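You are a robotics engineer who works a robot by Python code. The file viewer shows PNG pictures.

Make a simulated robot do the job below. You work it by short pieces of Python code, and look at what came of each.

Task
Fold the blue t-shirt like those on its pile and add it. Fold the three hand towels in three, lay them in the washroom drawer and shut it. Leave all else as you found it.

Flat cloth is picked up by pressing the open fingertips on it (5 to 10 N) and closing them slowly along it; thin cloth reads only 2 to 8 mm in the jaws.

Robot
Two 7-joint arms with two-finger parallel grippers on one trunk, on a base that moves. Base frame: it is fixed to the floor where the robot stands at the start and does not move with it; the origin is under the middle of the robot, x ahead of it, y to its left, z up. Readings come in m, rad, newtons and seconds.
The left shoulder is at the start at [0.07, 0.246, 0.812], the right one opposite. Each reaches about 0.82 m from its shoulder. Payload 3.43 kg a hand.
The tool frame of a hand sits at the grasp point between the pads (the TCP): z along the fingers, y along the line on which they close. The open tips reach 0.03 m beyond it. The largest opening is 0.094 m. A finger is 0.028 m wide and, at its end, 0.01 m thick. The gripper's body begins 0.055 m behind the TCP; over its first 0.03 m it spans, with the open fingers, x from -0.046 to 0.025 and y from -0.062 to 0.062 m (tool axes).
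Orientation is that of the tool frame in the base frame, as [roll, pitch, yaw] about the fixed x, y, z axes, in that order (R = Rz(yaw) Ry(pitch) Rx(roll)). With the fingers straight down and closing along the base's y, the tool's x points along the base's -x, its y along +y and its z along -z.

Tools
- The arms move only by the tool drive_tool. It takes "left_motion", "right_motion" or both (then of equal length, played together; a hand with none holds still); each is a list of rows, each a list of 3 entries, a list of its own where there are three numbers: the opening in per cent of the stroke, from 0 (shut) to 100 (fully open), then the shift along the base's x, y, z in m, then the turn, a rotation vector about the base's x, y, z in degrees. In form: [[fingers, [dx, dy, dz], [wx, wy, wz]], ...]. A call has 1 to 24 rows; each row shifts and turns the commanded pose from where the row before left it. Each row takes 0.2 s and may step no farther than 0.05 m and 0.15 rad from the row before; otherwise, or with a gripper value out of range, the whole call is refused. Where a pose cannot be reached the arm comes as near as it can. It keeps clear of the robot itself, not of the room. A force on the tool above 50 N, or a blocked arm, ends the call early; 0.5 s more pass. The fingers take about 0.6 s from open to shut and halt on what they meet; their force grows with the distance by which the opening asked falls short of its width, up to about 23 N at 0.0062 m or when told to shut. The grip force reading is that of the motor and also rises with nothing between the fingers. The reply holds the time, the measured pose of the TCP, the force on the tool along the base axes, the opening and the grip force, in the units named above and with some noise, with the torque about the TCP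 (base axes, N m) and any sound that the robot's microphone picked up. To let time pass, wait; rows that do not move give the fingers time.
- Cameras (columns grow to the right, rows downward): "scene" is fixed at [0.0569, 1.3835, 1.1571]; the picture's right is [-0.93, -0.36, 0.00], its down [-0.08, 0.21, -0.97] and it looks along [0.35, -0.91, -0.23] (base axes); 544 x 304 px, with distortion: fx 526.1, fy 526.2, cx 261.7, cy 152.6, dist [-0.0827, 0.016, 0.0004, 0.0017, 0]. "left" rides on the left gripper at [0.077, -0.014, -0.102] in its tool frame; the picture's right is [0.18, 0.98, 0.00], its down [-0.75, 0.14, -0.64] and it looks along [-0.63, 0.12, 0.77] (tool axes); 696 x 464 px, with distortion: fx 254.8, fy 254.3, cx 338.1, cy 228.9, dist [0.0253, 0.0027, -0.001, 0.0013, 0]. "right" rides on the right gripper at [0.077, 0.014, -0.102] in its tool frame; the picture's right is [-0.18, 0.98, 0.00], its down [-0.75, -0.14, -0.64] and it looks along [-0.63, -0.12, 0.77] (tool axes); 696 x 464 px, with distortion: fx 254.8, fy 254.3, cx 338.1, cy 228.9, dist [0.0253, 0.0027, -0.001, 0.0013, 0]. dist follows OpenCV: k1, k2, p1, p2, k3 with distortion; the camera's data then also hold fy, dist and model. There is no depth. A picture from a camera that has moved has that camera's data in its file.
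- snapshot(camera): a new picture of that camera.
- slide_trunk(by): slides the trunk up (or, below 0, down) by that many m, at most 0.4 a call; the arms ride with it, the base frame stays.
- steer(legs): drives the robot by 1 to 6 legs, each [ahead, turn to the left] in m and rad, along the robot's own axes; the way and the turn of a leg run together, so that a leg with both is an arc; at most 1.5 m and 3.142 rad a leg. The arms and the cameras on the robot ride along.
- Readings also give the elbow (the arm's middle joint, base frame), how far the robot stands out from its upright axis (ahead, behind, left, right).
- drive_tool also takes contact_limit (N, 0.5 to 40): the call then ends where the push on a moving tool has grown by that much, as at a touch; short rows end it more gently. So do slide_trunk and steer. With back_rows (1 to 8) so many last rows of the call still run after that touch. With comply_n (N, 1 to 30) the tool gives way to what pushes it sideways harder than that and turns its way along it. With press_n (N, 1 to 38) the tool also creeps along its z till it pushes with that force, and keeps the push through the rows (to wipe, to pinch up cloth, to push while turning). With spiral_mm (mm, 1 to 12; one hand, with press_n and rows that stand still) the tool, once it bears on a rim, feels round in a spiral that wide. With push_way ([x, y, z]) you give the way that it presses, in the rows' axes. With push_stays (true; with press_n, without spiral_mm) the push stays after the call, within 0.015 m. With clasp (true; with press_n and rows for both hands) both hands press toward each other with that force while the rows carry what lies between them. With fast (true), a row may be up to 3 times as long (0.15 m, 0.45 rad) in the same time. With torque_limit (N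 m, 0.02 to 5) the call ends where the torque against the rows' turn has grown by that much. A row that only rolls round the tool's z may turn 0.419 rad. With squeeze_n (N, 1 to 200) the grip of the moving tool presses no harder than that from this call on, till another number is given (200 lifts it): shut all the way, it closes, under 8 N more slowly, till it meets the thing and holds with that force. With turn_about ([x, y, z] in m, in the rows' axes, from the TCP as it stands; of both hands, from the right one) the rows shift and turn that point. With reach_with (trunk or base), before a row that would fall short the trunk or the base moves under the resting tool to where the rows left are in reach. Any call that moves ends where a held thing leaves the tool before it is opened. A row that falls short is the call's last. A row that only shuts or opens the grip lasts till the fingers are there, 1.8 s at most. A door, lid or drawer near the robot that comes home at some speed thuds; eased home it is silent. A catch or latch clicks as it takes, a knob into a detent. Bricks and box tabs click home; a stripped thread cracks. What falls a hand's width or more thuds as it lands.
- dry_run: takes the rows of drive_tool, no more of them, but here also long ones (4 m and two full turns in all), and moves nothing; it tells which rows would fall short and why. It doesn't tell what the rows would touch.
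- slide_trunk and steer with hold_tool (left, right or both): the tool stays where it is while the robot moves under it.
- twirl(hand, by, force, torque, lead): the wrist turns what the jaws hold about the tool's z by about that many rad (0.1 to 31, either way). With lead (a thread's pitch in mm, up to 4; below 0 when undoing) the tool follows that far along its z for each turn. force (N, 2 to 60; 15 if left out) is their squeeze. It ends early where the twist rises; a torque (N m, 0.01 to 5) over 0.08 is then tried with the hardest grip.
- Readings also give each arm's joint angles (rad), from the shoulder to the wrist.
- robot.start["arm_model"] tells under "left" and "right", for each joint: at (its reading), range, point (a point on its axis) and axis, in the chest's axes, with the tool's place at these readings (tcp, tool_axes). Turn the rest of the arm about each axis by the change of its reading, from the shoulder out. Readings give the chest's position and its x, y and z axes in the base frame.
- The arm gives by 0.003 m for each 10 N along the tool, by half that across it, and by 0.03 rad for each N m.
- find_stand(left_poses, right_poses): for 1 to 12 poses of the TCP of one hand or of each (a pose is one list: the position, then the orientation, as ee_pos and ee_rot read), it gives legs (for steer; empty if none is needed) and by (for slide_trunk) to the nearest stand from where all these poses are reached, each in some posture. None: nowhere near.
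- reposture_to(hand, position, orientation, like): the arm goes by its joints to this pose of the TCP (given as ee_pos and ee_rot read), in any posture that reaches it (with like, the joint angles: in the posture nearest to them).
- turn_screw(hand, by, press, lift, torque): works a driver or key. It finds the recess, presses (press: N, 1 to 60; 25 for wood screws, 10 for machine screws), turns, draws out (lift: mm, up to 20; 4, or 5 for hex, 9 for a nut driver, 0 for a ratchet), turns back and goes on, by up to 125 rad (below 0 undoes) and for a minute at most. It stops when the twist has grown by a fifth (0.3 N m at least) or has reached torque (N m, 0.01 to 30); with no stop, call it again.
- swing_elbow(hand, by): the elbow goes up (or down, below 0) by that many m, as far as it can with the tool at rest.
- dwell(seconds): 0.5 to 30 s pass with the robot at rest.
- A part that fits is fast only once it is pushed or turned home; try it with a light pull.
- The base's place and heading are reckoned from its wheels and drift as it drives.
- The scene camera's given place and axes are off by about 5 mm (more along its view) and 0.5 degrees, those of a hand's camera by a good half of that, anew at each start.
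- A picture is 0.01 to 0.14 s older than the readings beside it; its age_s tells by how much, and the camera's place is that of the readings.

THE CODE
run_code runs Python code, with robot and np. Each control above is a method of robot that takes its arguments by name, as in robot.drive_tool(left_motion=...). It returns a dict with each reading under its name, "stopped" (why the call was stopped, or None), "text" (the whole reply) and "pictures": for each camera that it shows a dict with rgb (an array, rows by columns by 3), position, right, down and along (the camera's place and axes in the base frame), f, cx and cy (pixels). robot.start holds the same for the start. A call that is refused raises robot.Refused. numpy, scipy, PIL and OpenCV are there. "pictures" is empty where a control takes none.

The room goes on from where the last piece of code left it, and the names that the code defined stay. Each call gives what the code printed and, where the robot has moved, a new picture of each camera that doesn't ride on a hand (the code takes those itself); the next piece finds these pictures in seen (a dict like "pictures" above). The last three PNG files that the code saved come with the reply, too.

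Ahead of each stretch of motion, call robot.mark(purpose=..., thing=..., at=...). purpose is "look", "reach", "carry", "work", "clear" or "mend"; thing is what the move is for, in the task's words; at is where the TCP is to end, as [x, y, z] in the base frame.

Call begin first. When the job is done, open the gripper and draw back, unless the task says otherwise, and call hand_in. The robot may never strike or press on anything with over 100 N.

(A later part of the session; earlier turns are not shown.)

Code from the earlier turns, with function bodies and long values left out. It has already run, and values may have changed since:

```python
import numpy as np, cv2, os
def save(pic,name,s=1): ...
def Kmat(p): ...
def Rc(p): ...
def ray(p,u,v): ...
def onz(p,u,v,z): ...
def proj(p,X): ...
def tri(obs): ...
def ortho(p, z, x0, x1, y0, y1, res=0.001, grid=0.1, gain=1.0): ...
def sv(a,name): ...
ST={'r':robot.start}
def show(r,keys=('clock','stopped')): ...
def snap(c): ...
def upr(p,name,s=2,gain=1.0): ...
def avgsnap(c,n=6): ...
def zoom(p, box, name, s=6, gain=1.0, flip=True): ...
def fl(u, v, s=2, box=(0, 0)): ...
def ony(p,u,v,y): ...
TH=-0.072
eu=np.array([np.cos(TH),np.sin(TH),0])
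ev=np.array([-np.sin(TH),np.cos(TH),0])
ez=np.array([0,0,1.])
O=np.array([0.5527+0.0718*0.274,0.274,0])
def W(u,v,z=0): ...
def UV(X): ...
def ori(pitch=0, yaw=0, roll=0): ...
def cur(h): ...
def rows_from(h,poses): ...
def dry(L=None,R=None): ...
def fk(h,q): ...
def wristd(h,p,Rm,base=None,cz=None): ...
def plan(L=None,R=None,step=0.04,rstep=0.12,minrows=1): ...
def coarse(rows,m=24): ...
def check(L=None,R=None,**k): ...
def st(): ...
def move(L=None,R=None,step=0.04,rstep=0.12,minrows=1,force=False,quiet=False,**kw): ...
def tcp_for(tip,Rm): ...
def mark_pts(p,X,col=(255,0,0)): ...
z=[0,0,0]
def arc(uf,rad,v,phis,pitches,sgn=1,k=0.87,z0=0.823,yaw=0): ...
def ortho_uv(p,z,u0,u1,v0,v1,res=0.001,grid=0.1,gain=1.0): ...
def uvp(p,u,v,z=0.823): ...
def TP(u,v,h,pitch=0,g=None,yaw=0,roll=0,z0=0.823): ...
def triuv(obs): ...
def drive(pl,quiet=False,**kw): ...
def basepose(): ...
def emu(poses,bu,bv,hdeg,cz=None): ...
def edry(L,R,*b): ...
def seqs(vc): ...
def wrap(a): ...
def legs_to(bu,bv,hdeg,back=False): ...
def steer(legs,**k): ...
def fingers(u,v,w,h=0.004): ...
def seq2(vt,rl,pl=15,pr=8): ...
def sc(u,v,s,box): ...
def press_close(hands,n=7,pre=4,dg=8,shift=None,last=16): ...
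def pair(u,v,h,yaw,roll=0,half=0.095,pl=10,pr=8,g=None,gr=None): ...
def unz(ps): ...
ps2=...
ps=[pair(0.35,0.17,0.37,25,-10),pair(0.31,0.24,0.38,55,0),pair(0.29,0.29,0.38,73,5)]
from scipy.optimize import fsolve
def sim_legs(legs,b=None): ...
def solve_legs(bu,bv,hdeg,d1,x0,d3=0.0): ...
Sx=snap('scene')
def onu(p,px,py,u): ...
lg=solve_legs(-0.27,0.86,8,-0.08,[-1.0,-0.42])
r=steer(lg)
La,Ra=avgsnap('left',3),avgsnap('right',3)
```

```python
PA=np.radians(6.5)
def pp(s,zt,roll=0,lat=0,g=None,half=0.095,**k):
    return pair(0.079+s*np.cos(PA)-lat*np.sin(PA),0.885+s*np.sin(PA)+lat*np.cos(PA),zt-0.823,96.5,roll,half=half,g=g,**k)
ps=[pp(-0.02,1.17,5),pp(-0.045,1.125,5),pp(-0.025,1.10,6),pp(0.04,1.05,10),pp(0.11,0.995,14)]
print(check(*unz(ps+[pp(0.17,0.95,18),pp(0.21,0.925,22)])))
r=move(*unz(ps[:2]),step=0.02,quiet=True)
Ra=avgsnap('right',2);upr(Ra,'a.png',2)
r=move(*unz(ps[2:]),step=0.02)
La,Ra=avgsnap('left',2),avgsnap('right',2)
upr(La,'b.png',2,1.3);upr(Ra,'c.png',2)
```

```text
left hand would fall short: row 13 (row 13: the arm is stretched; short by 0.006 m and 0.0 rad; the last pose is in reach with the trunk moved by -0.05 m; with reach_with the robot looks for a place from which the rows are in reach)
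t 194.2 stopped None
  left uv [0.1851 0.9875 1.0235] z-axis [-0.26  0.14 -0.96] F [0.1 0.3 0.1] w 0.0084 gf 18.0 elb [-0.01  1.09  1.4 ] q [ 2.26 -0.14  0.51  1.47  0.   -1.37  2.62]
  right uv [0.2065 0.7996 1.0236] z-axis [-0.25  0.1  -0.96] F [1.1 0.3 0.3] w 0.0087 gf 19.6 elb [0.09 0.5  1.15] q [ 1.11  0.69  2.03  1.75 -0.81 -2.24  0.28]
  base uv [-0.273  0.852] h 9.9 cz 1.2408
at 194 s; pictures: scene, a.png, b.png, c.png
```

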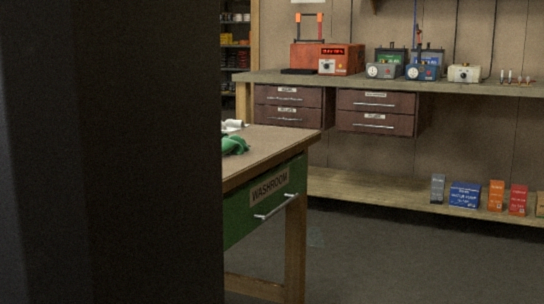

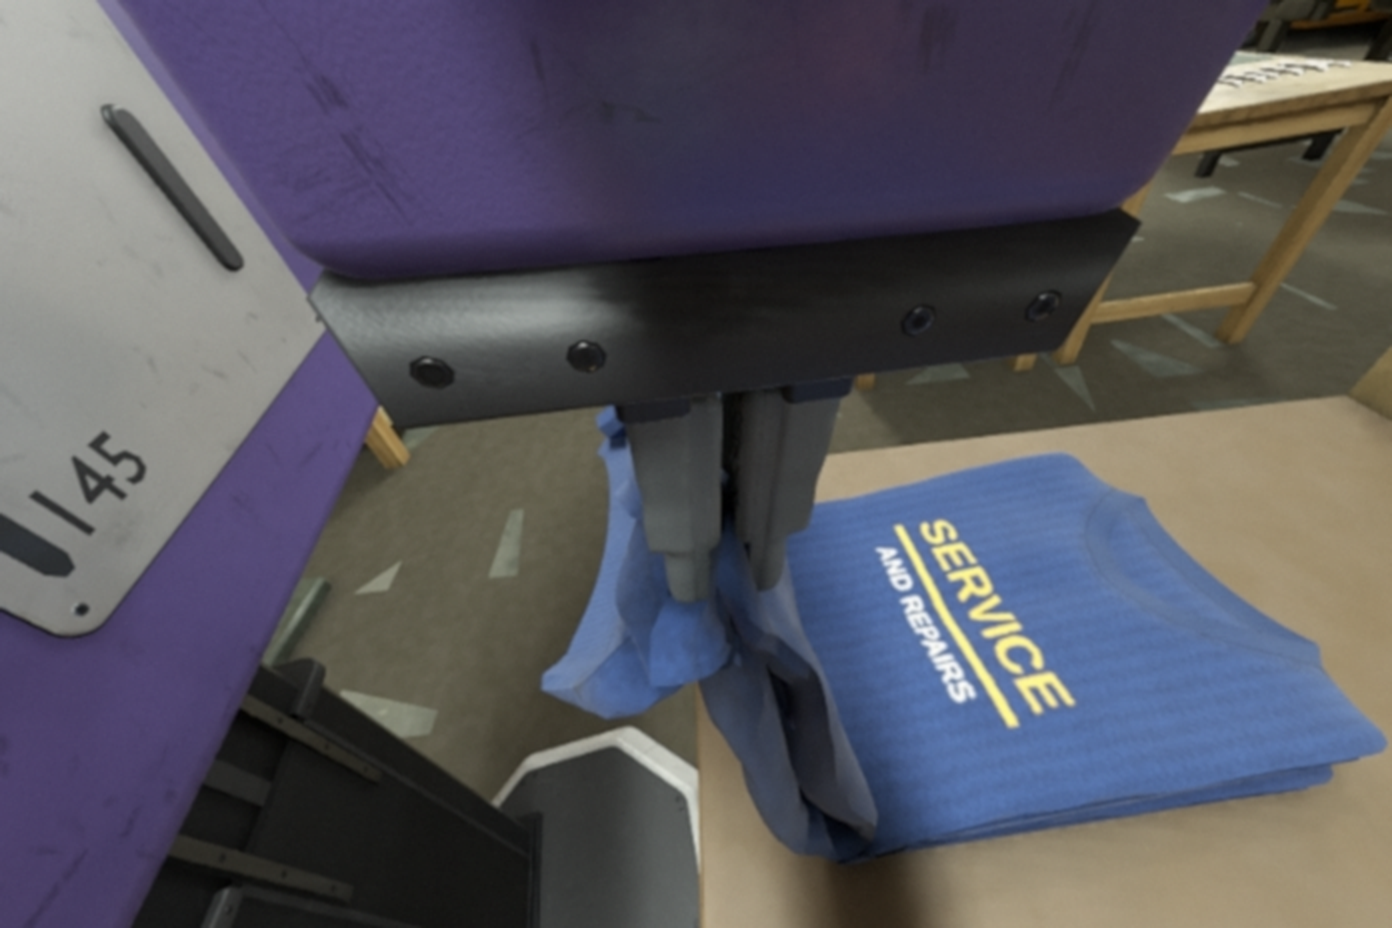

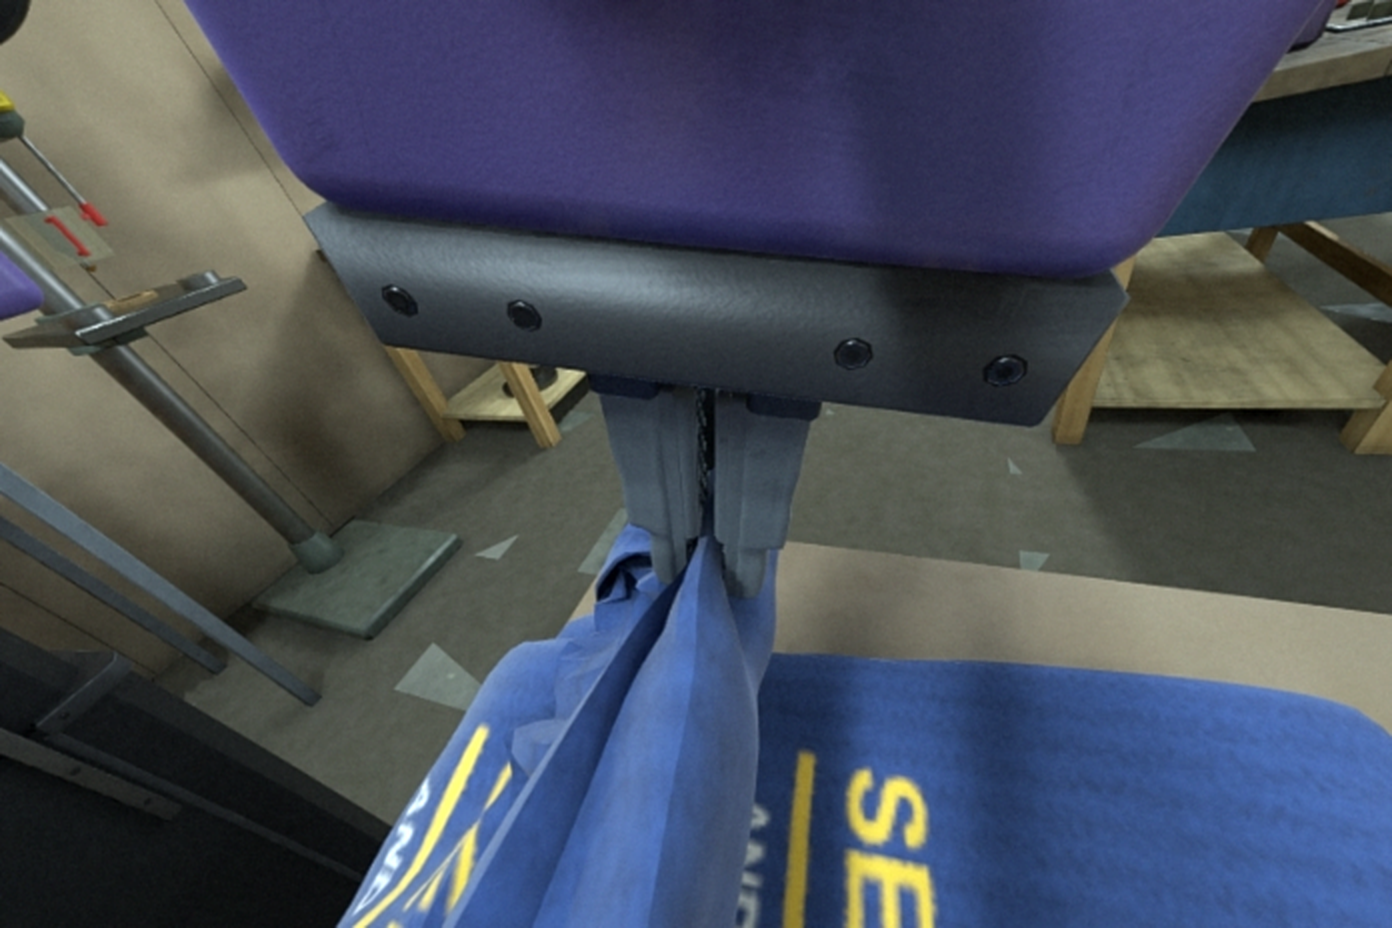

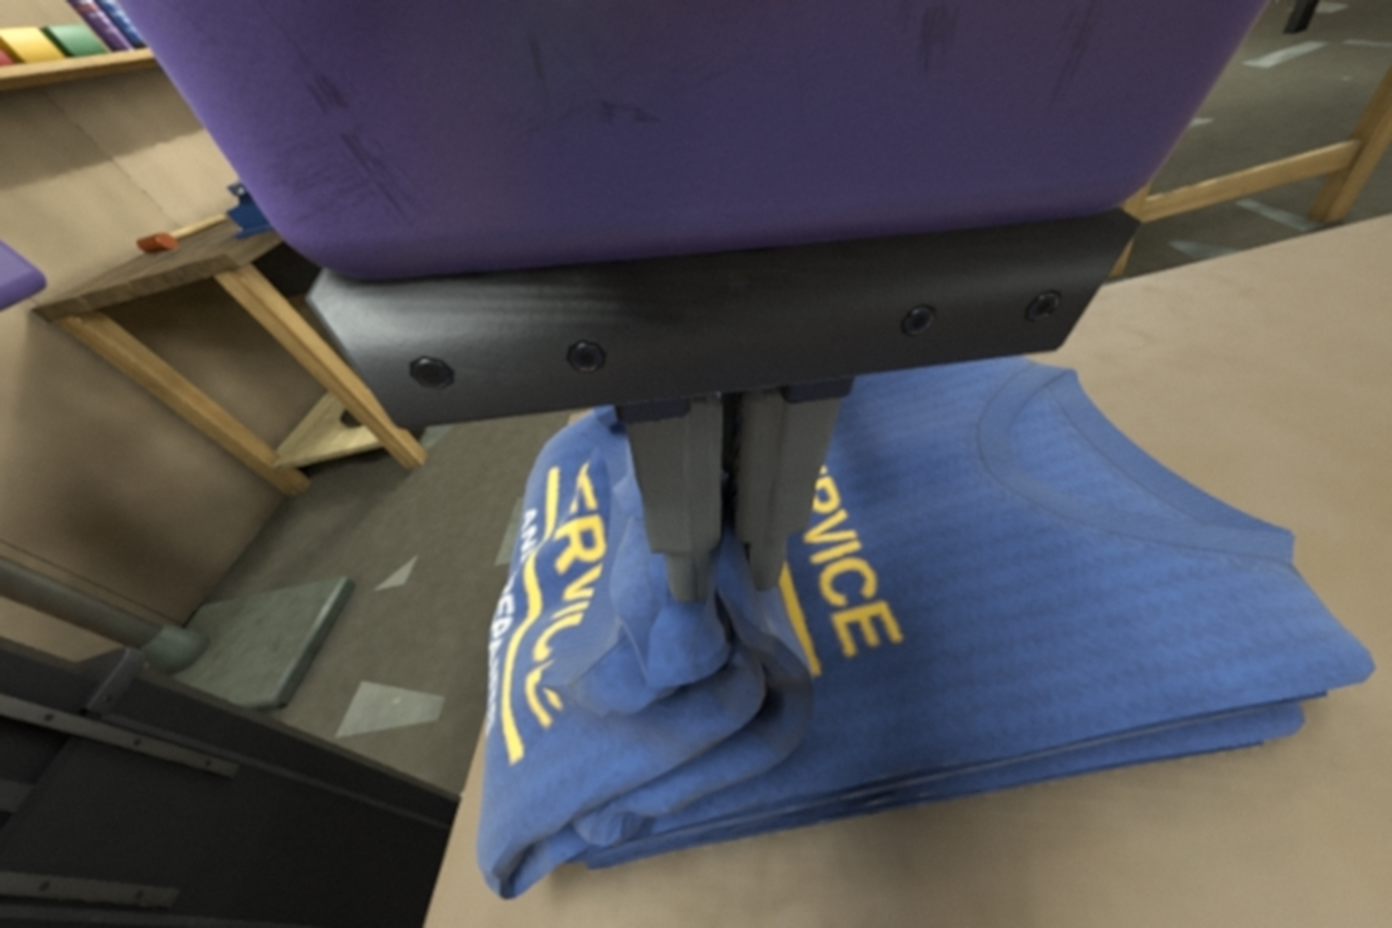

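```python
es=np.cos(PA)*eu+np.sin(PA)*ev;el=-np.sin(PA)*eu+np.cos(PA)*ev;OP=W(0.079,0.885)
def SL(X): d=np.array(X)-OP;return np.round([d@es,d@el,X[2]],3)
def onlat(p,u,v,lat):
    o,d=ray(p,*fl(u,v));t=(lat-(o-OP)@el)/(d@el);return SL(o+t*d)
print('cam',SL(Ra['position']))
for nm,px in dict(fold=(505,895),top=(480,860),lowbend=(600,845),pilecorner=(590,868),U=(812,720),bar=(515,762)).items():
    print(nm,[SL(onz(Ra,*fl(*px),zz)) for zz in (0.825,0.85,0.875,0.9,0.925)])
```

```text
cam [ 0.127 -0.189  1.114]
fold [array([-0.047, -0.128,  0.825]), array([-0.032, -0.133,  0.85 ]), array([-0.017, -0.138,  0.875]), array([-0.002, -0.144,  0.9  ]), array([ 0.013, -0.149,  0.925])]
top [array([-0.064, -0.111,  0.825]), array([-0.047, -0.118,  0.85 ]), array([-0.031, -0.124,  0.875]), array([-0.014, -0.131,  0.9  ]), array([ 0.002, -0.138,  0.925])]
lowbend [array([ 0.001, -0.118,  0.825]), array([ 0.012, -0.125,  0.85 ]), array([ 0.023, -0.131,  0.875]), array([ 0.034, -0.137,  0.9  ]), array([ 0.045, -0.143,  0.925])]
pilecorner [array([-0.004, -0.126,  0.825]), array([ 0.008, -0.132,  0.85 ]), array([ 0.019, -0.137,  0.875]), array([ 0.03 , -0.143,  0.9  ]), array([ 0.042, -0.148,  0.925])]
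U [array([ 0.119, -0.088,  0.825]), array([ 0.12 , -0.097,  0.85 ]), array([ 0.12 , -0.106,  0.875]), array([ 0.121, -0.115,  0.9  ]), array([ 0.122, -0.123,  0.925])]
bar [array([-0.051, -0.069,  0.825]), array([-0.036, -0.079,  0.85 ]), array([-0.021, -0.089,  0.875]), array([-0.005, -0.1  ,  0.9  ]), array([ 0.01 , -0.11 ,  0.925])]
at 194 s; pictures: none, as the robot has not moved
```

```python
ps=[pp(0.16,1.0,12),pp(0.20,0.972,11),pp(0.225,0.942,10)]
r=move(*unz(ps),step=0.018)
La,Ra=avgsnap('left',2),avgsnap('right',2)
upr(La,'b.png',2,1.3);upr(Ra,'c.png',2)
```

```text
t 196.6 stopped None
  left uv [0.2977 1.0001 0.9709] z-axis [-0.19  0.15 -0.97] F [-0.7  0.4  0.2] w 0.0084 gf 17.1 elb [0.04 1.07 1.28] q [ 1.83 -0.26  0.4   0.76  0.03 -1.59  2.54]
  right uv [0.3199 0.8127 0.9711] z-axis [-0.19  0.12 -0.97] F [ 0.4  0.2 -0.2] w 0.0087 gf 19.8 elb [0.1  0.57 1.12] q [ 1.08  0.4   2.15  1.19 -1.13 -2.2  -0.1 ]
  base uv [-0.273  0.852] h 9.9 cz 1.24
at 197 s; pictures: scene, b.png, c.png
```

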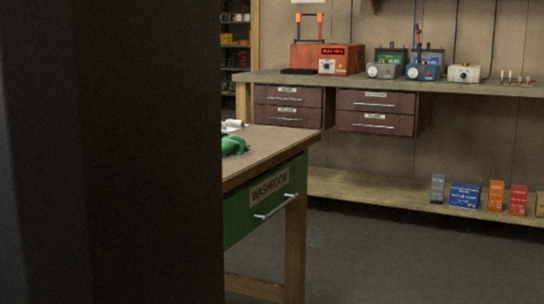

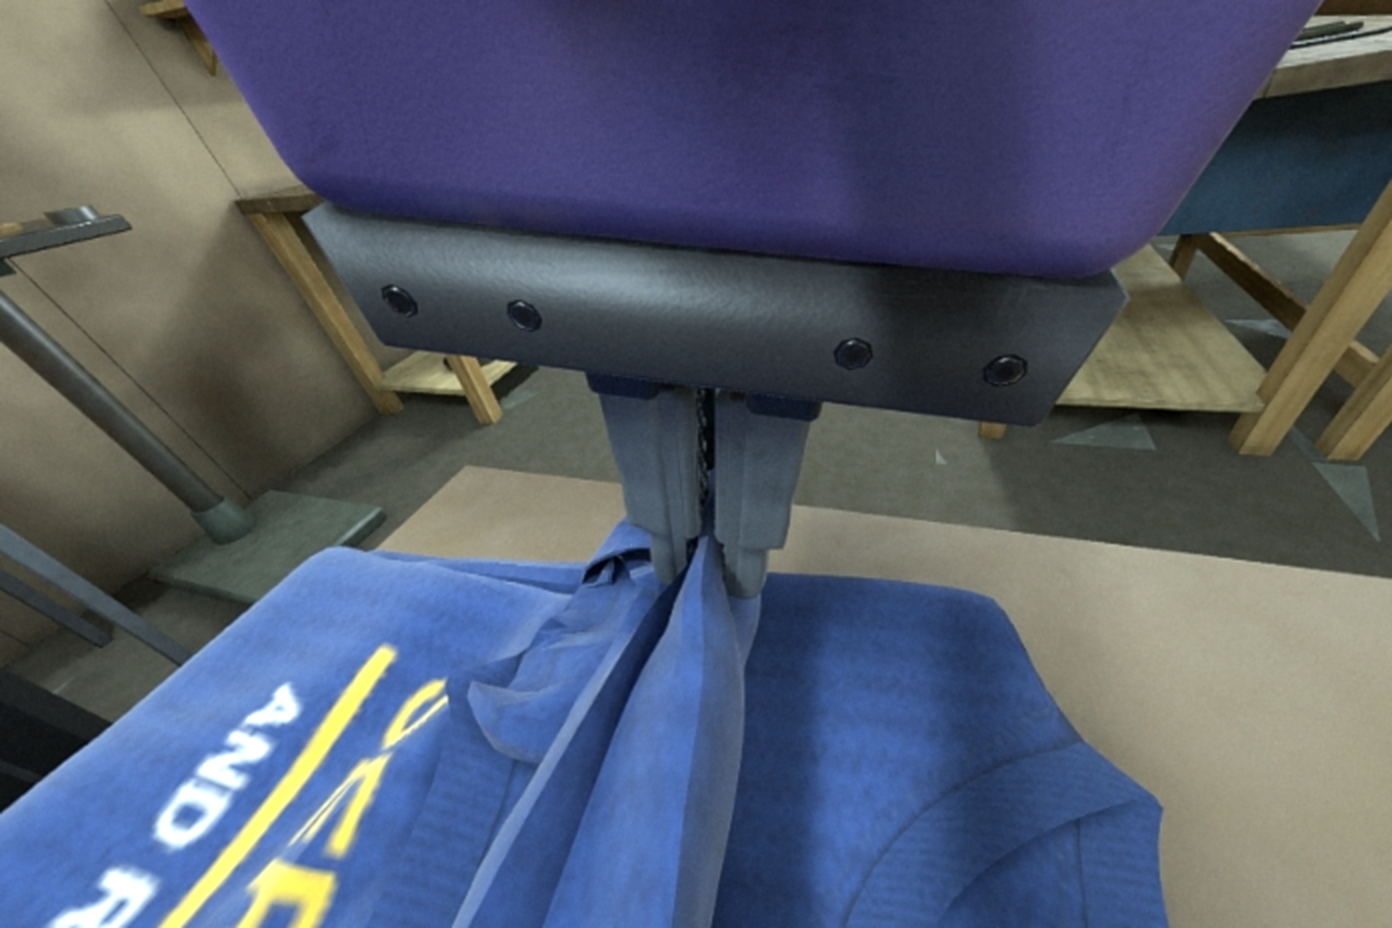

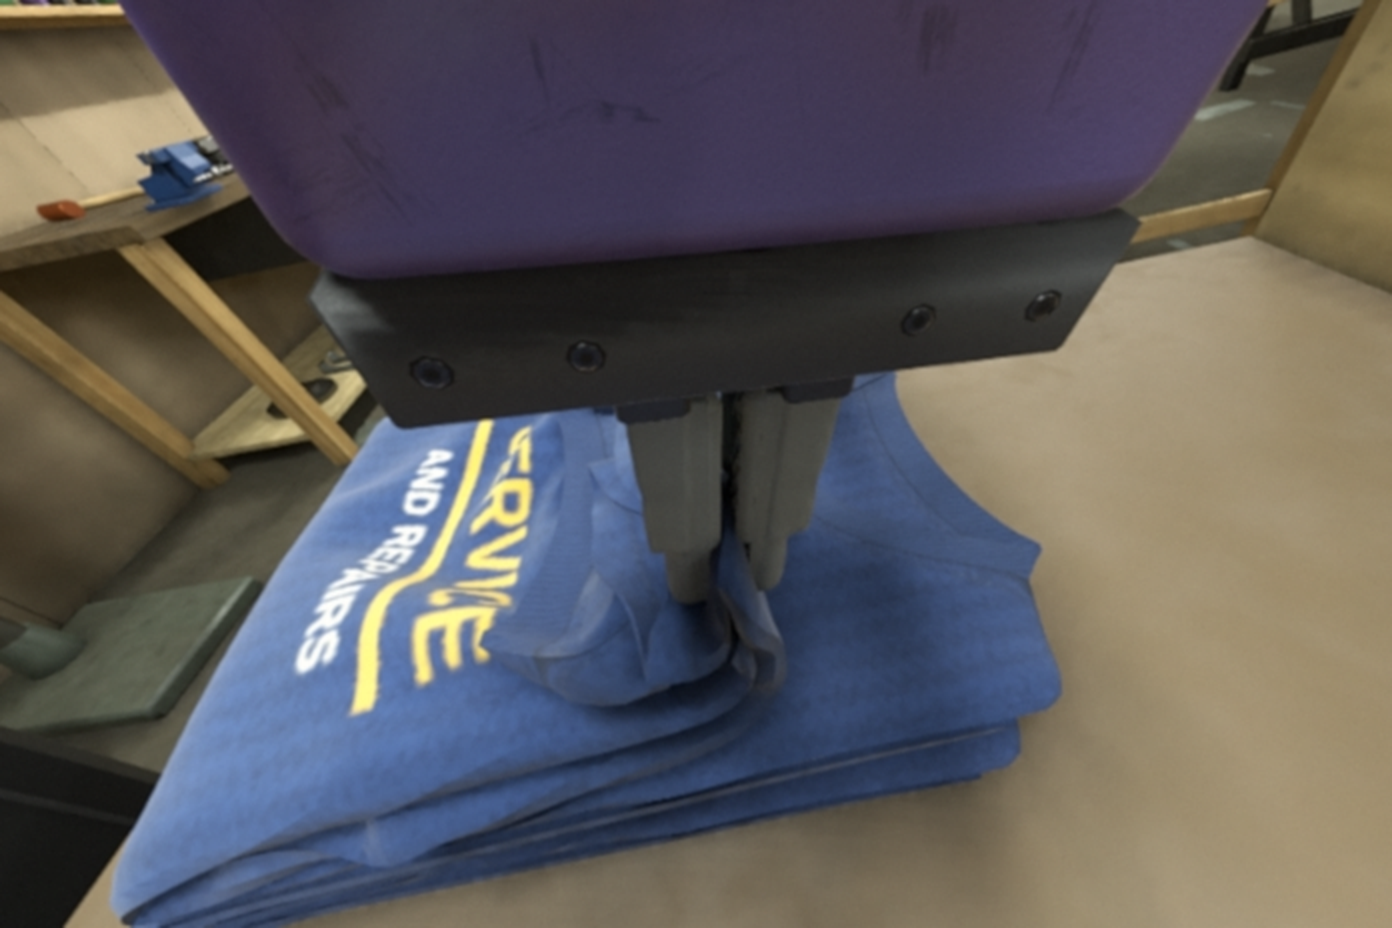

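```python
print('fold corner',[SL(onz(Ra,*fl(125,920),zz)) for zz in (0.87,0.885)],'left',[SL(onz(La,*fl(325,550),zz)) for zz in (0.885,0.9)])
robot.mark(purpose='clear',thing='blue t-shirt on its pile',at=list(W(0.33,0.93,1.03)))
r=drive({'left':[[22,z,z]]*2,'right':[[22,z,z]]*2},quiet=True)
ps=[pp(0.243,0.962,6,g=24),pp(0.235,1.0,-2,g=24),pp(0.17,1.03,-12,g=10)]
r=move(*unz(ps),step=0.02)
La,Ra=avgsnap('left',2),avgsnap('right',2)
upr(La,'b.png',2,1.3);upr(Ra,'c.png',2)
```

```text
fold corner [array([ 0.002, -0.125,  0.87 ]), array([ 0.021, -0.13 ,  0.885])] left [array([0.001, 0.129, 0.885]), array([0.024, 0.117, 0.9  ])]
t 200.3 stopped None
  left uv [0.232  0.9931 1.0587] z-axis [ 0.19  0.19 -0.96] F [ 0.1  0.1 -1. ] w 0.0087 gf 0.0 elb [-0.05  1.06  1.45] q [ 2.5  -0.22  0.46  1.66 -0.3  -0.88  2.59]
  right uv [0.2532 0.8057 1.0589] z-axis [ 0.19  0.16 -0.97] F [ 0.4  1.  -0.8] w 0.0099 gf 0.0 elb [0.08 0.48 1.14] q [ 1.08  0.72  2.14  1.92 -1.28 -2.06  0.22]
  base uv [-0.273  0.852] h 9.9 cz 1.2408
at 200 s; pictures: scene, b.png, c.png
```

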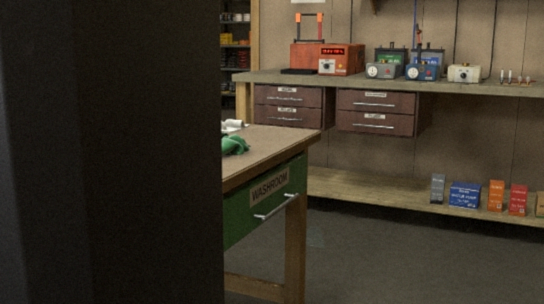

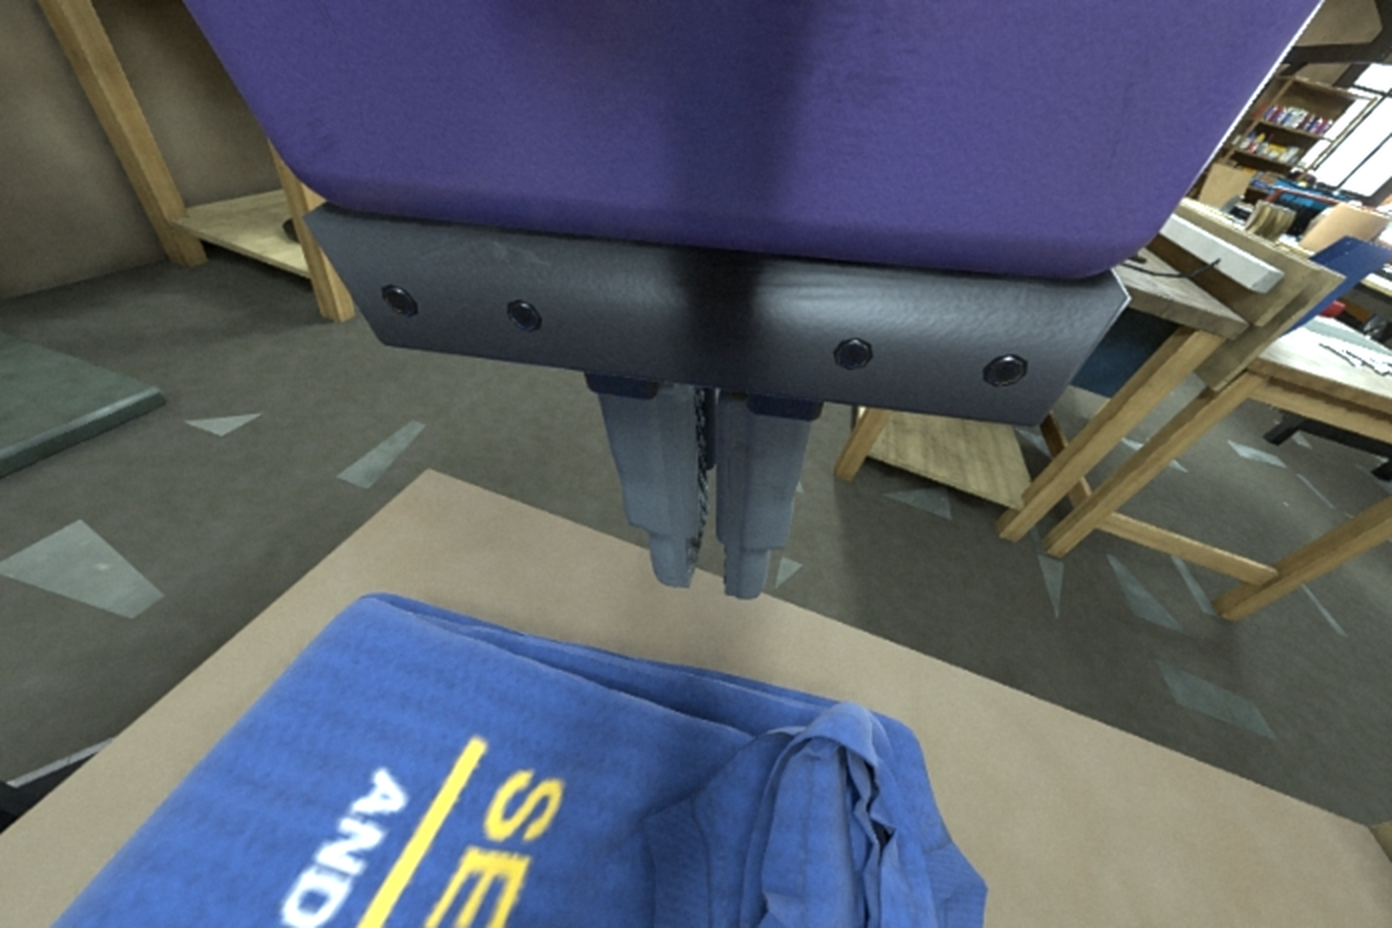

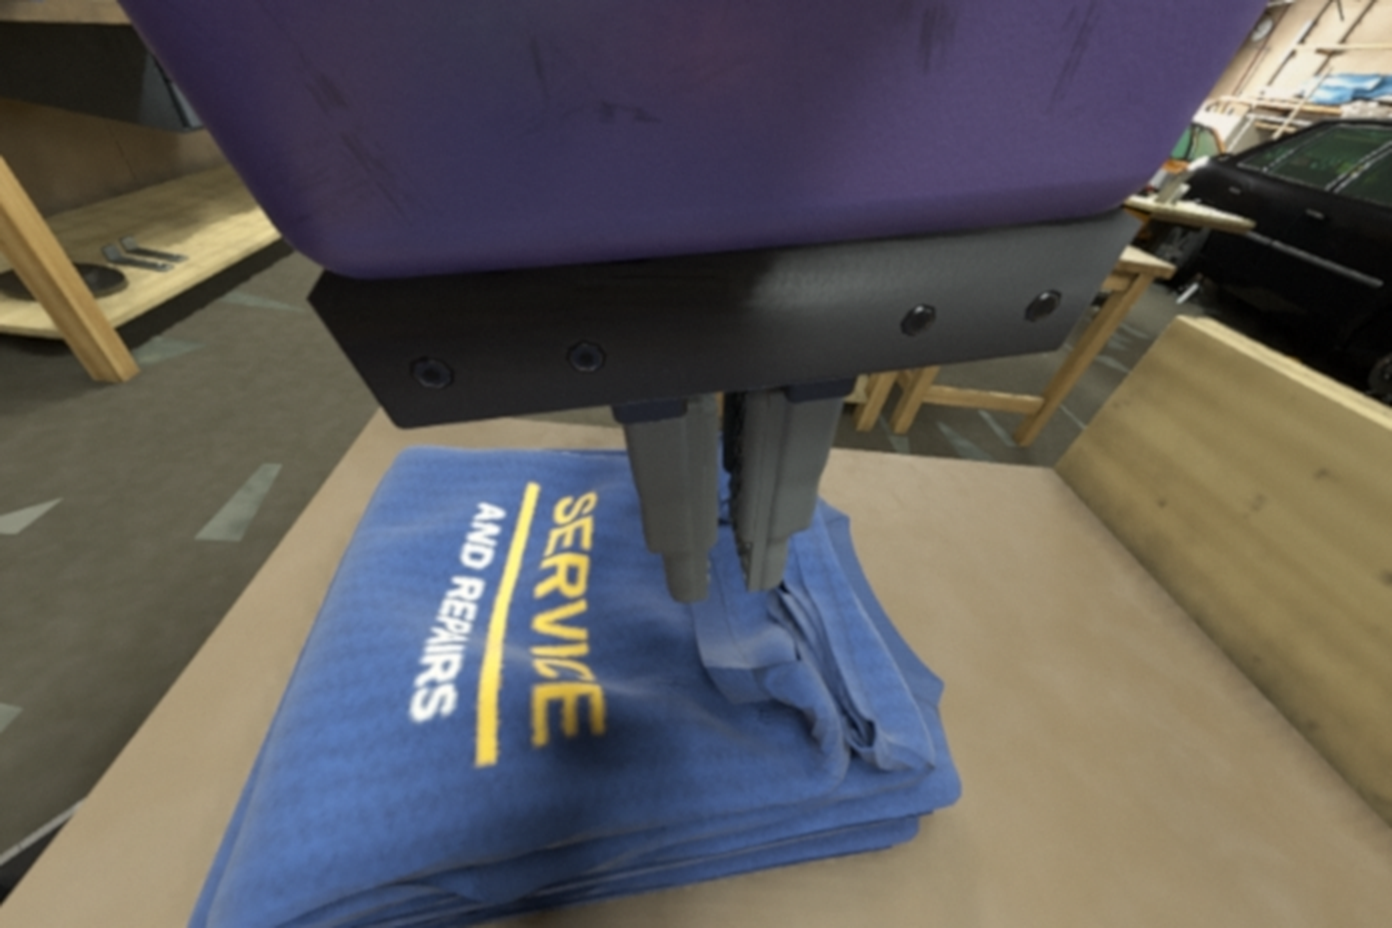

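```python
def trisl(obs):
    X,e=tri(obs);return SL(X),e
print('bar left',trisl([(La,*fl(480,740)),(Ra,*fl(533,485))]))
print('A',trisl([(La,*fl(384,772)),(Ra,*fl(485,505))]))
print('fold left',trisl([(La,*fl(365,597)),(Ra,*fl(403,450))]))
for zz in (0.895,0.91,0.925):
    print(zz,'Lneck',SL(onz(La,*fl(643,820),zz)),'Lsh',SL(onz(La,*fl(755,738),zz)),'L U',SL(onz(La,*fl(860,705),zz)),'| Rneck',SL(onz(Ra,*fl(703,665),zz)),'Rsh',SL(onz(Ra,*fl(800,705),zz)),'R U',SL(onz(Ra,*fl(845,775),zz)),'R hem',SL(onz(Ra,*fl(933,762),zz)))
zoom(Ra,(270,270,500,430),'a.png',6,1.4);zoom(La,(290,330,520,464),'b.png',6,1.4)
```

```text
bar left (array([0.105, 0.072, 0.904]), [0.0019, 0.0019])
A (array([0.078, 0.054, 0.904]), [0.0024, 0.0024])
fold left (array([0.018, 0.126, 0.888]), [0.0015, 0.0015])
0.895 Lneck [0.177 0.061 0.895] Lsh [0.222 0.103 0.895] L U [0.278 0.134 0.895] | Rneck [ 0.197 -0.06   0.895] Rsh [ 0.242 -0.087  0.895] R U [ 0.253 -0.121  0.895] R hem [ 0.3   -0.122  0.895]
0.91 Lneck [0.176 0.057 0.91 ] Lsh [0.218 0.097 0.91 ] L U [0.271 0.126 0.91 ] | Rneck [ 0.192 -0.068  0.91 ] Rsh [ 0.235 -0.093  0.91 ] R U [ 0.245 -0.125  0.91 ] R hem [ 0.29  -0.126  0.91 ]
0.925 Lneck [0.174 0.053 0.925] Lsh [0.214 0.091 0.925] L U [0.263 0.117 0.925] | Rneck [ 0.188 -0.076  0.925] Rsh [ 0.228 -0.099  0.925] R U [ 0.238 -0.129  0.925] R hem [ 0.279 -0.13   0.925]
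at 200 s; pictures: a.png, b.png
```

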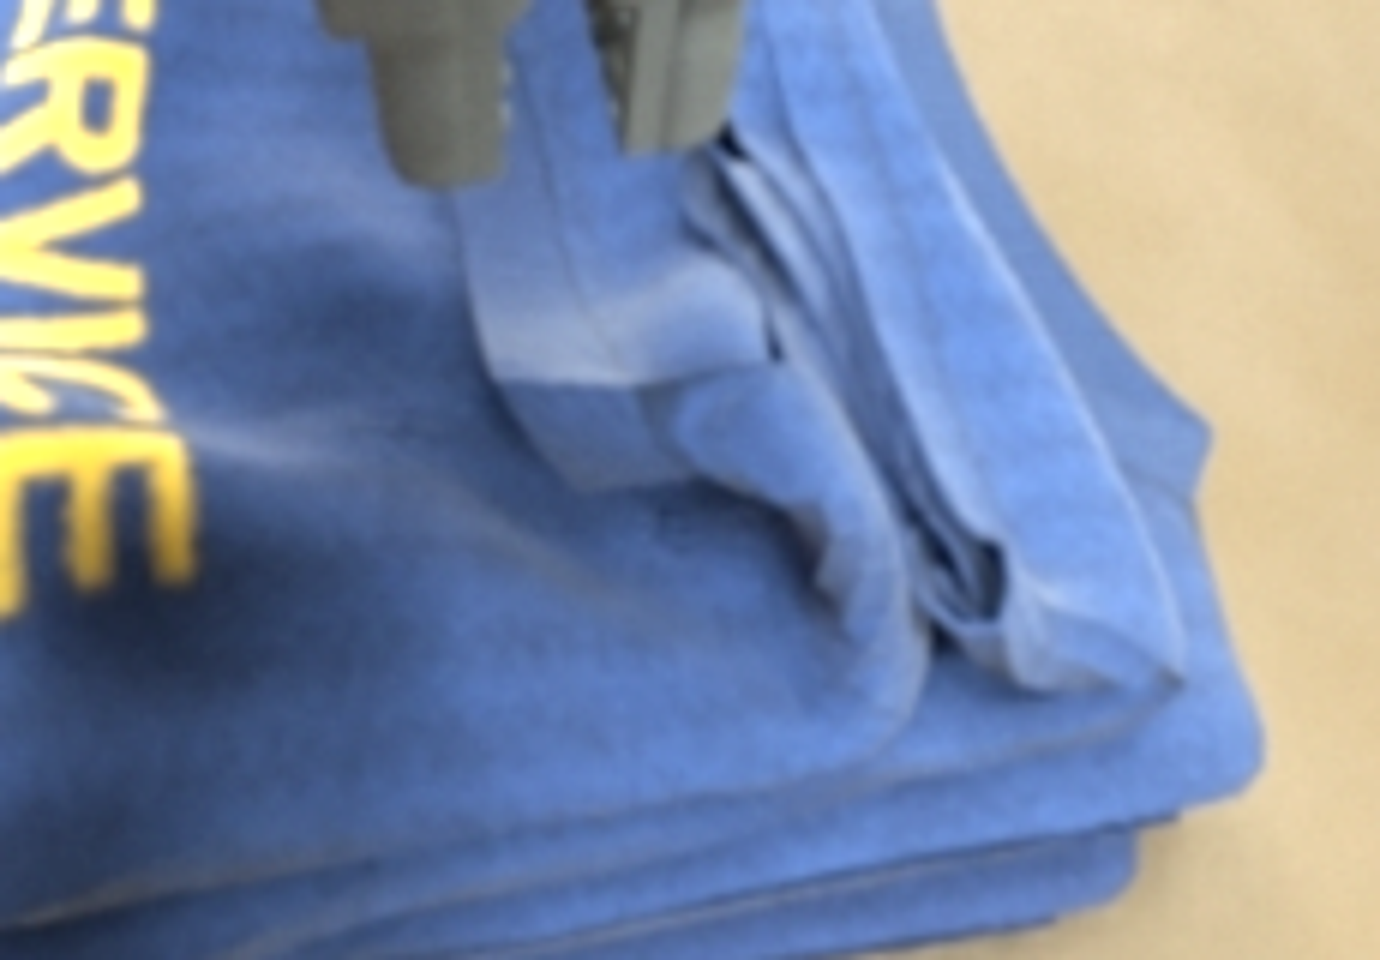

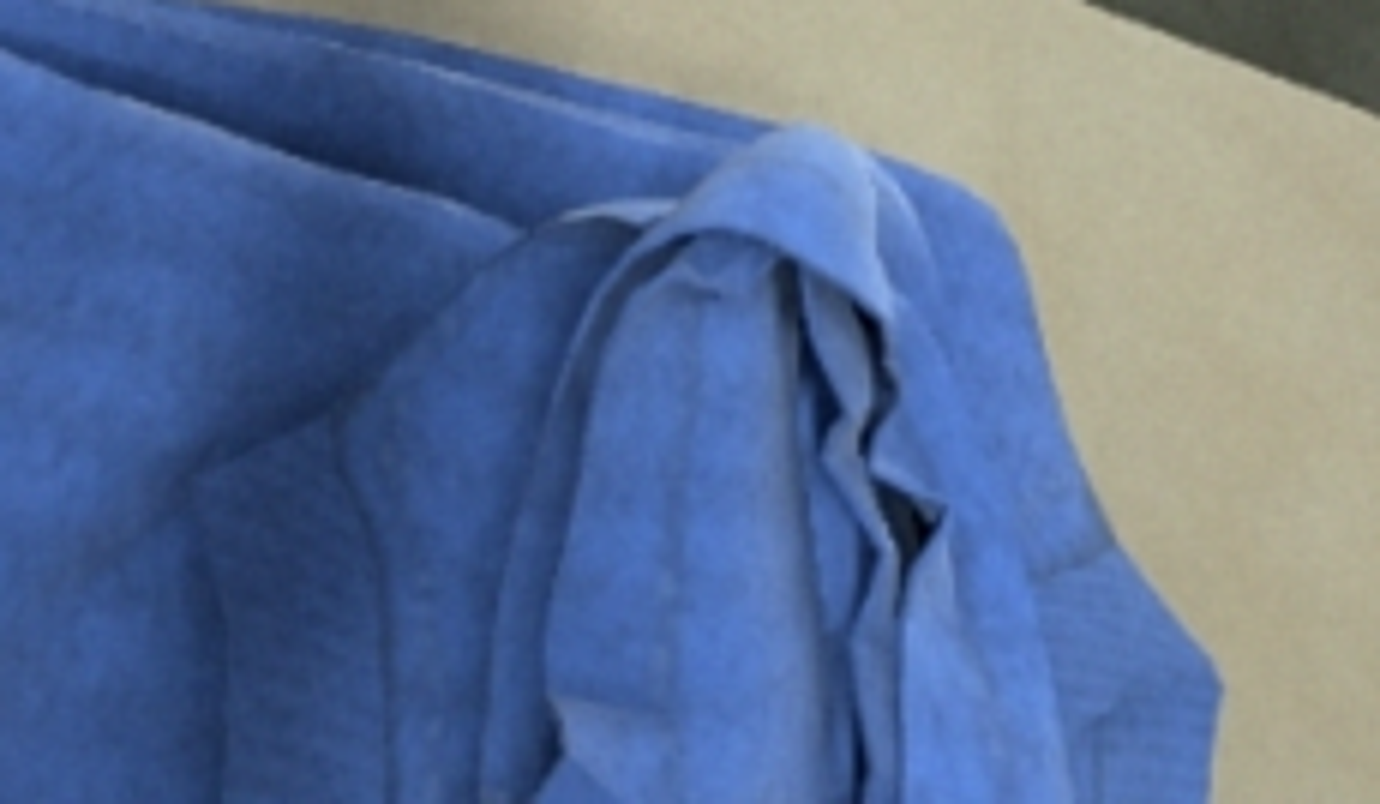

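```python
def SP(s,lat,zt,pitch=0,g=None,yaw=0,roll=0):
    X=OP+s*es+lat*el;uv=UV(X[:2]);return TP(uv[0],uv[1],zt-0.823,pitch,g,6.5+yaw,roll)
def stroke(lat,ro): return [SP(0.14,lat,0.97,0,40,25,ro),SP(0.145,lat,0.925,0,40,0,ro),SP(0.15,lat,0.904,0,40,0,ro),SP(0.20,lat,0.902,3,40,0,ro),SP(0.26,lat,0.906,12,40,0,ro),SP(0.31,lat,0.902,22,40,0,ro),SP(0.35,lat,0.895,30,40,0,ro),SP(0.362,lat,0.93,33,40,0,ro)]
Lw,Rw=stroke(0.073,0),stroke(-0.085,0)
print(check(Lw,Rw))
robot.mark(purpose='work',thing='blue t-shirt: turn its collar rim flat',at=list(OP+0.35*es+0.92*ez))
r=move(Lw[:2],Rw[:2],step=0.03,rstep=0.14)
La,Ra=avgsnap('left',2),avgsnap('right',2)
upr(La,'b.png',2,1.3);upr(Ra,'c.png',2)
```

```text
every row is in reach
t 203.3 stopped None
  left uv [0.2142 0.9734 0.9557] z-axis [-0.  0. -1.] F [-0.7 -0.1 -0.1] w 0.0388 gf 0.1 elb [0.02 1.16 1.34] q [ 2.    0.11  0.74  1.54 -0.7  -1.05  1.25]
  right uv [0.2323 0.8166 0.9555] z-axis [ 0. -0. -1.] F [0.6 0.2 0.2] w 0.0388 gf 0.0 elb [0.09 0.51 1.14] q [ 1.14  0.64  1.81  1.73 -1.28 -1.96  1.75]
  base uv [-0.273  0.852] h 9.9 cz 1.2418
at 203 s; pictures: scene, b.png, c.png
```

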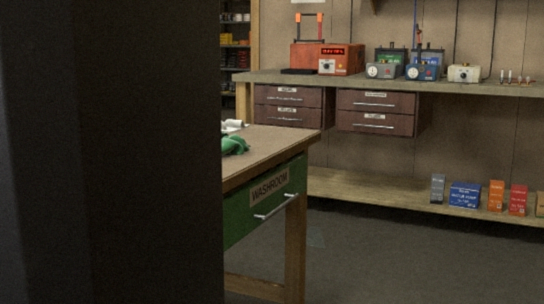

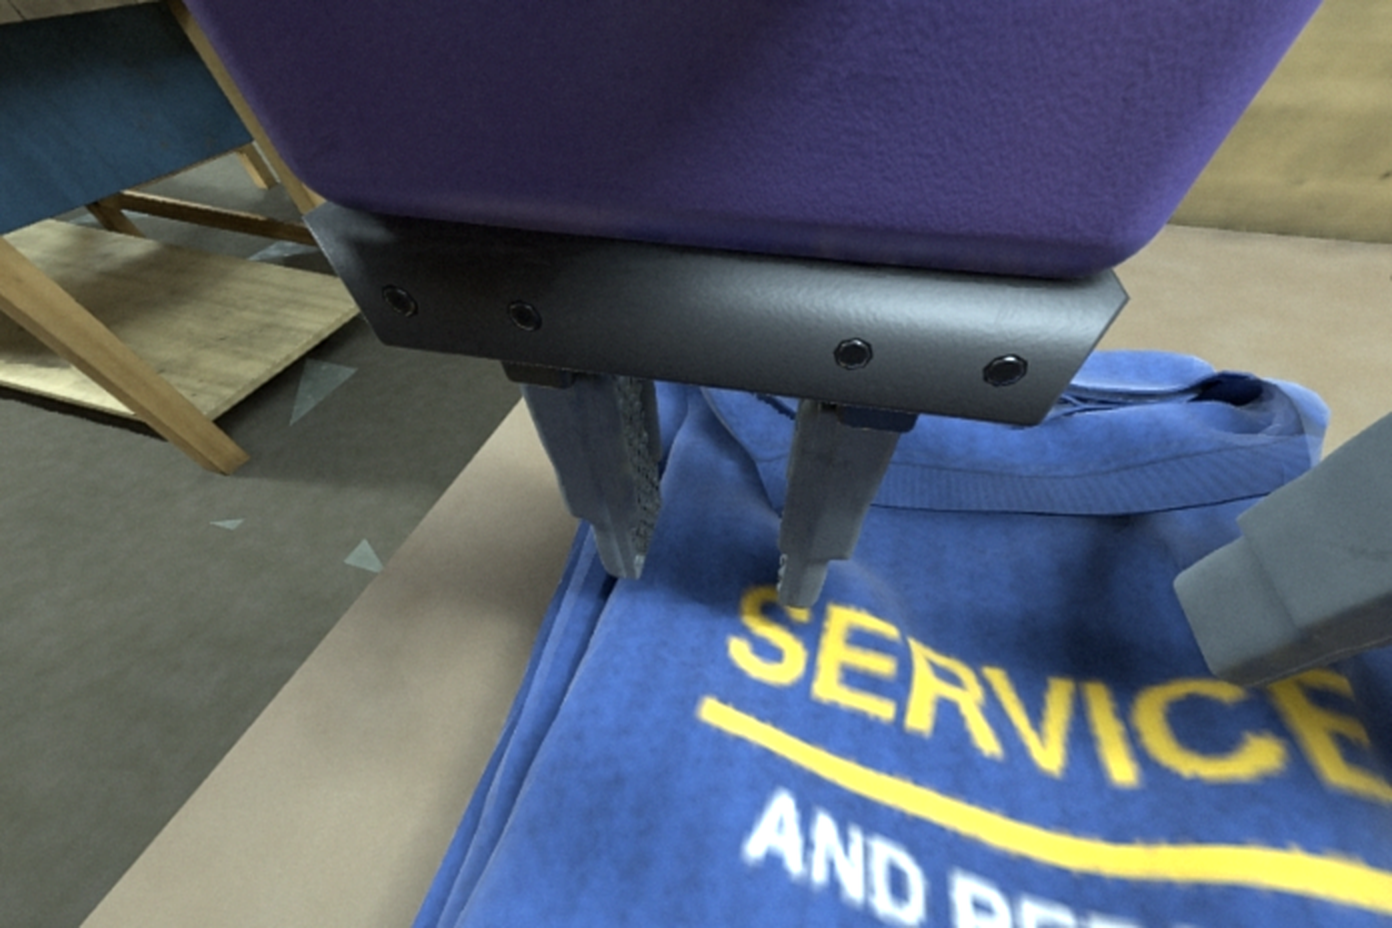

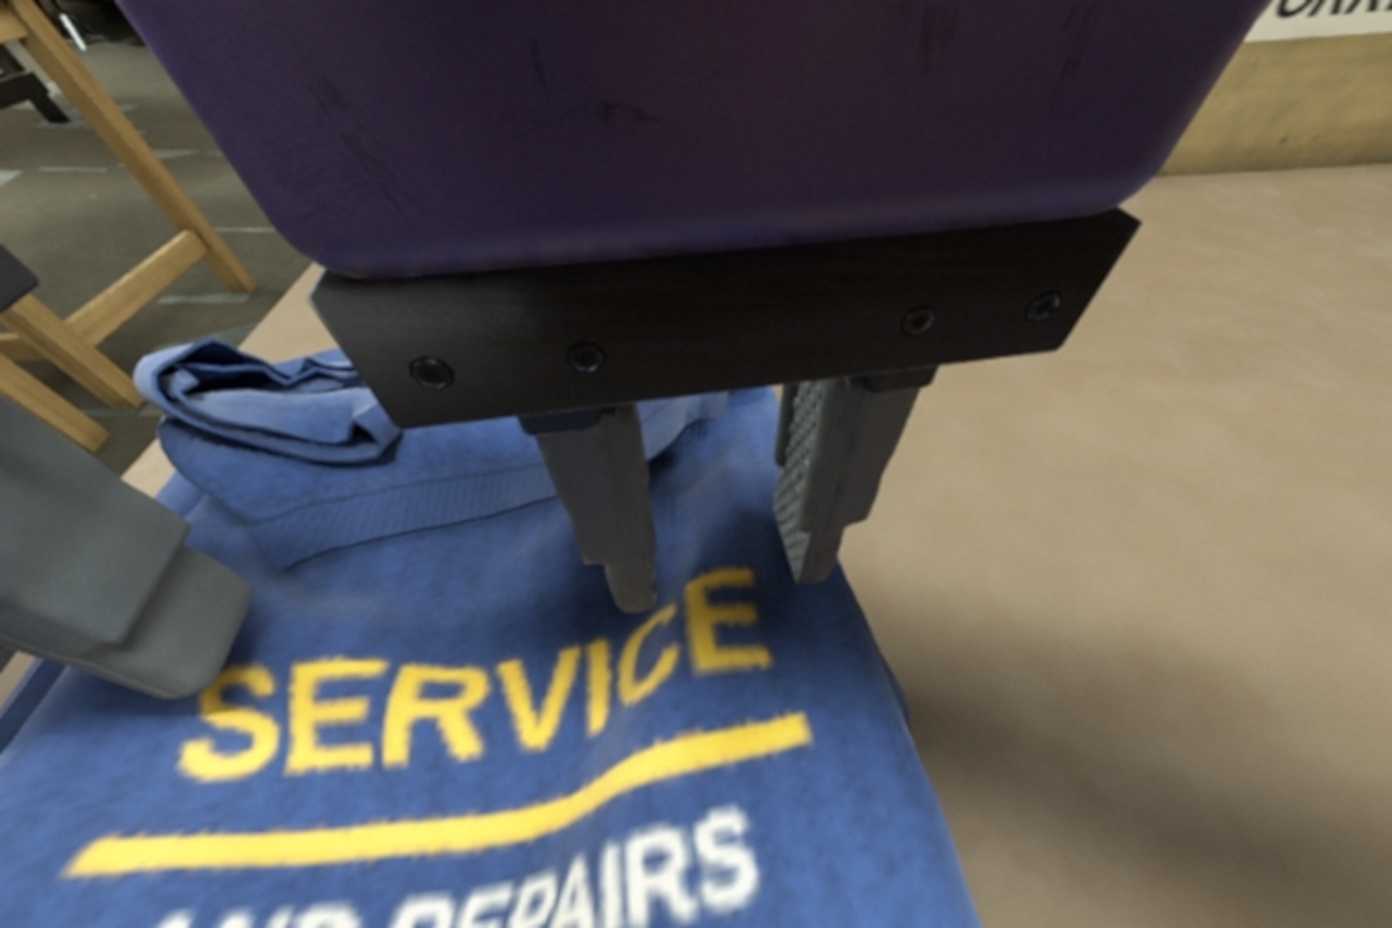

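```python
print('L neck',trisl([(La,*fl(787,553)),(Ra,*fl(285,570))]))
print('V bottom',trisl([(La,*fl(1058,775)),(Ra,*fl(530,750))]))
print('bar left',trisl([(La,*fl(702,707)),(Ra,*fl(72,862))]))
print('I top',trisl([(La,*fl(1108,680)),(Ra,*fl(598,643))]))
print('E top left',trisl([(La,*fl(828,606)),(Ra,*fl(305,663))]))
```

```text
L neck (array([0.167, 0.049, 0.905]), [0.0071, 0.0071])
V bottom (array([ 0.108, -0.027,  0.899]), [0.0002, 0.0002])
bar left (array([0.105, 0.069, 0.906]), [0.0002, 0.0002])
I top (array([ 0.135, -0.046,  0.9  ]), [0.0014, 0.0014])
E top left (array([0.142, 0.035, 0.904]), [0.0, 0.0])
at 203 s; pictures: none, as the robot has not moved
```

```python
def stroke(lat): return [SP(0.146,lat,0.901,0,40),SP(0.20,lat,0.900,2,40),SP(0.26,lat,0.904,12,40),SP(0.31,lat,0.901,22,40),SP(0.35,lat,0.895,30,40),SP(0.362,lat,0.93,33,40)]
r=move(stroke(0.071),stroke(-0.085),step=0.016,quiet=True)
r=move([SP(0.25,0.085,1.02,10,60),SP(0.13,0.10,1.13,-8,80)],[SP(0.25,-0.11,1.02,10,60),SP(0.13,-0.16,1.13,-8,80)])
La,Ra=avgsnap('left',3),avgsnap('right',3)
upr(La,'b.png',2,1.3);upr(Ra,'c.png',2)
```

```text
t 210.8 stopped None
  left uv [0.2002 0.9997 1.1603] z-axis [-0.14 -0.02 -0.99] F [0.5 0.4 0.2] w 0.0756 gf 0.1 elb [-0.04  1.19  1.42] q [ 2.33  0.26  0.88  1.51 -0.18 -1.66  1.28]
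  right uv [0.2301 0.741  1.1605] z-axis [-0.14 -0.01 -0.99] F [ 1.6 -0.5  0.2] w 0.0749 gf 0.0 elb [0.09 0.47 1.27] q [ 1.66  0.83  1.76  1.74 -0.43 -2.41  1.95]
  base uv [-0.273  0.852] h 9.9 cz 1.2406
at 211 s; pictures: scene, b.png, c.png
```

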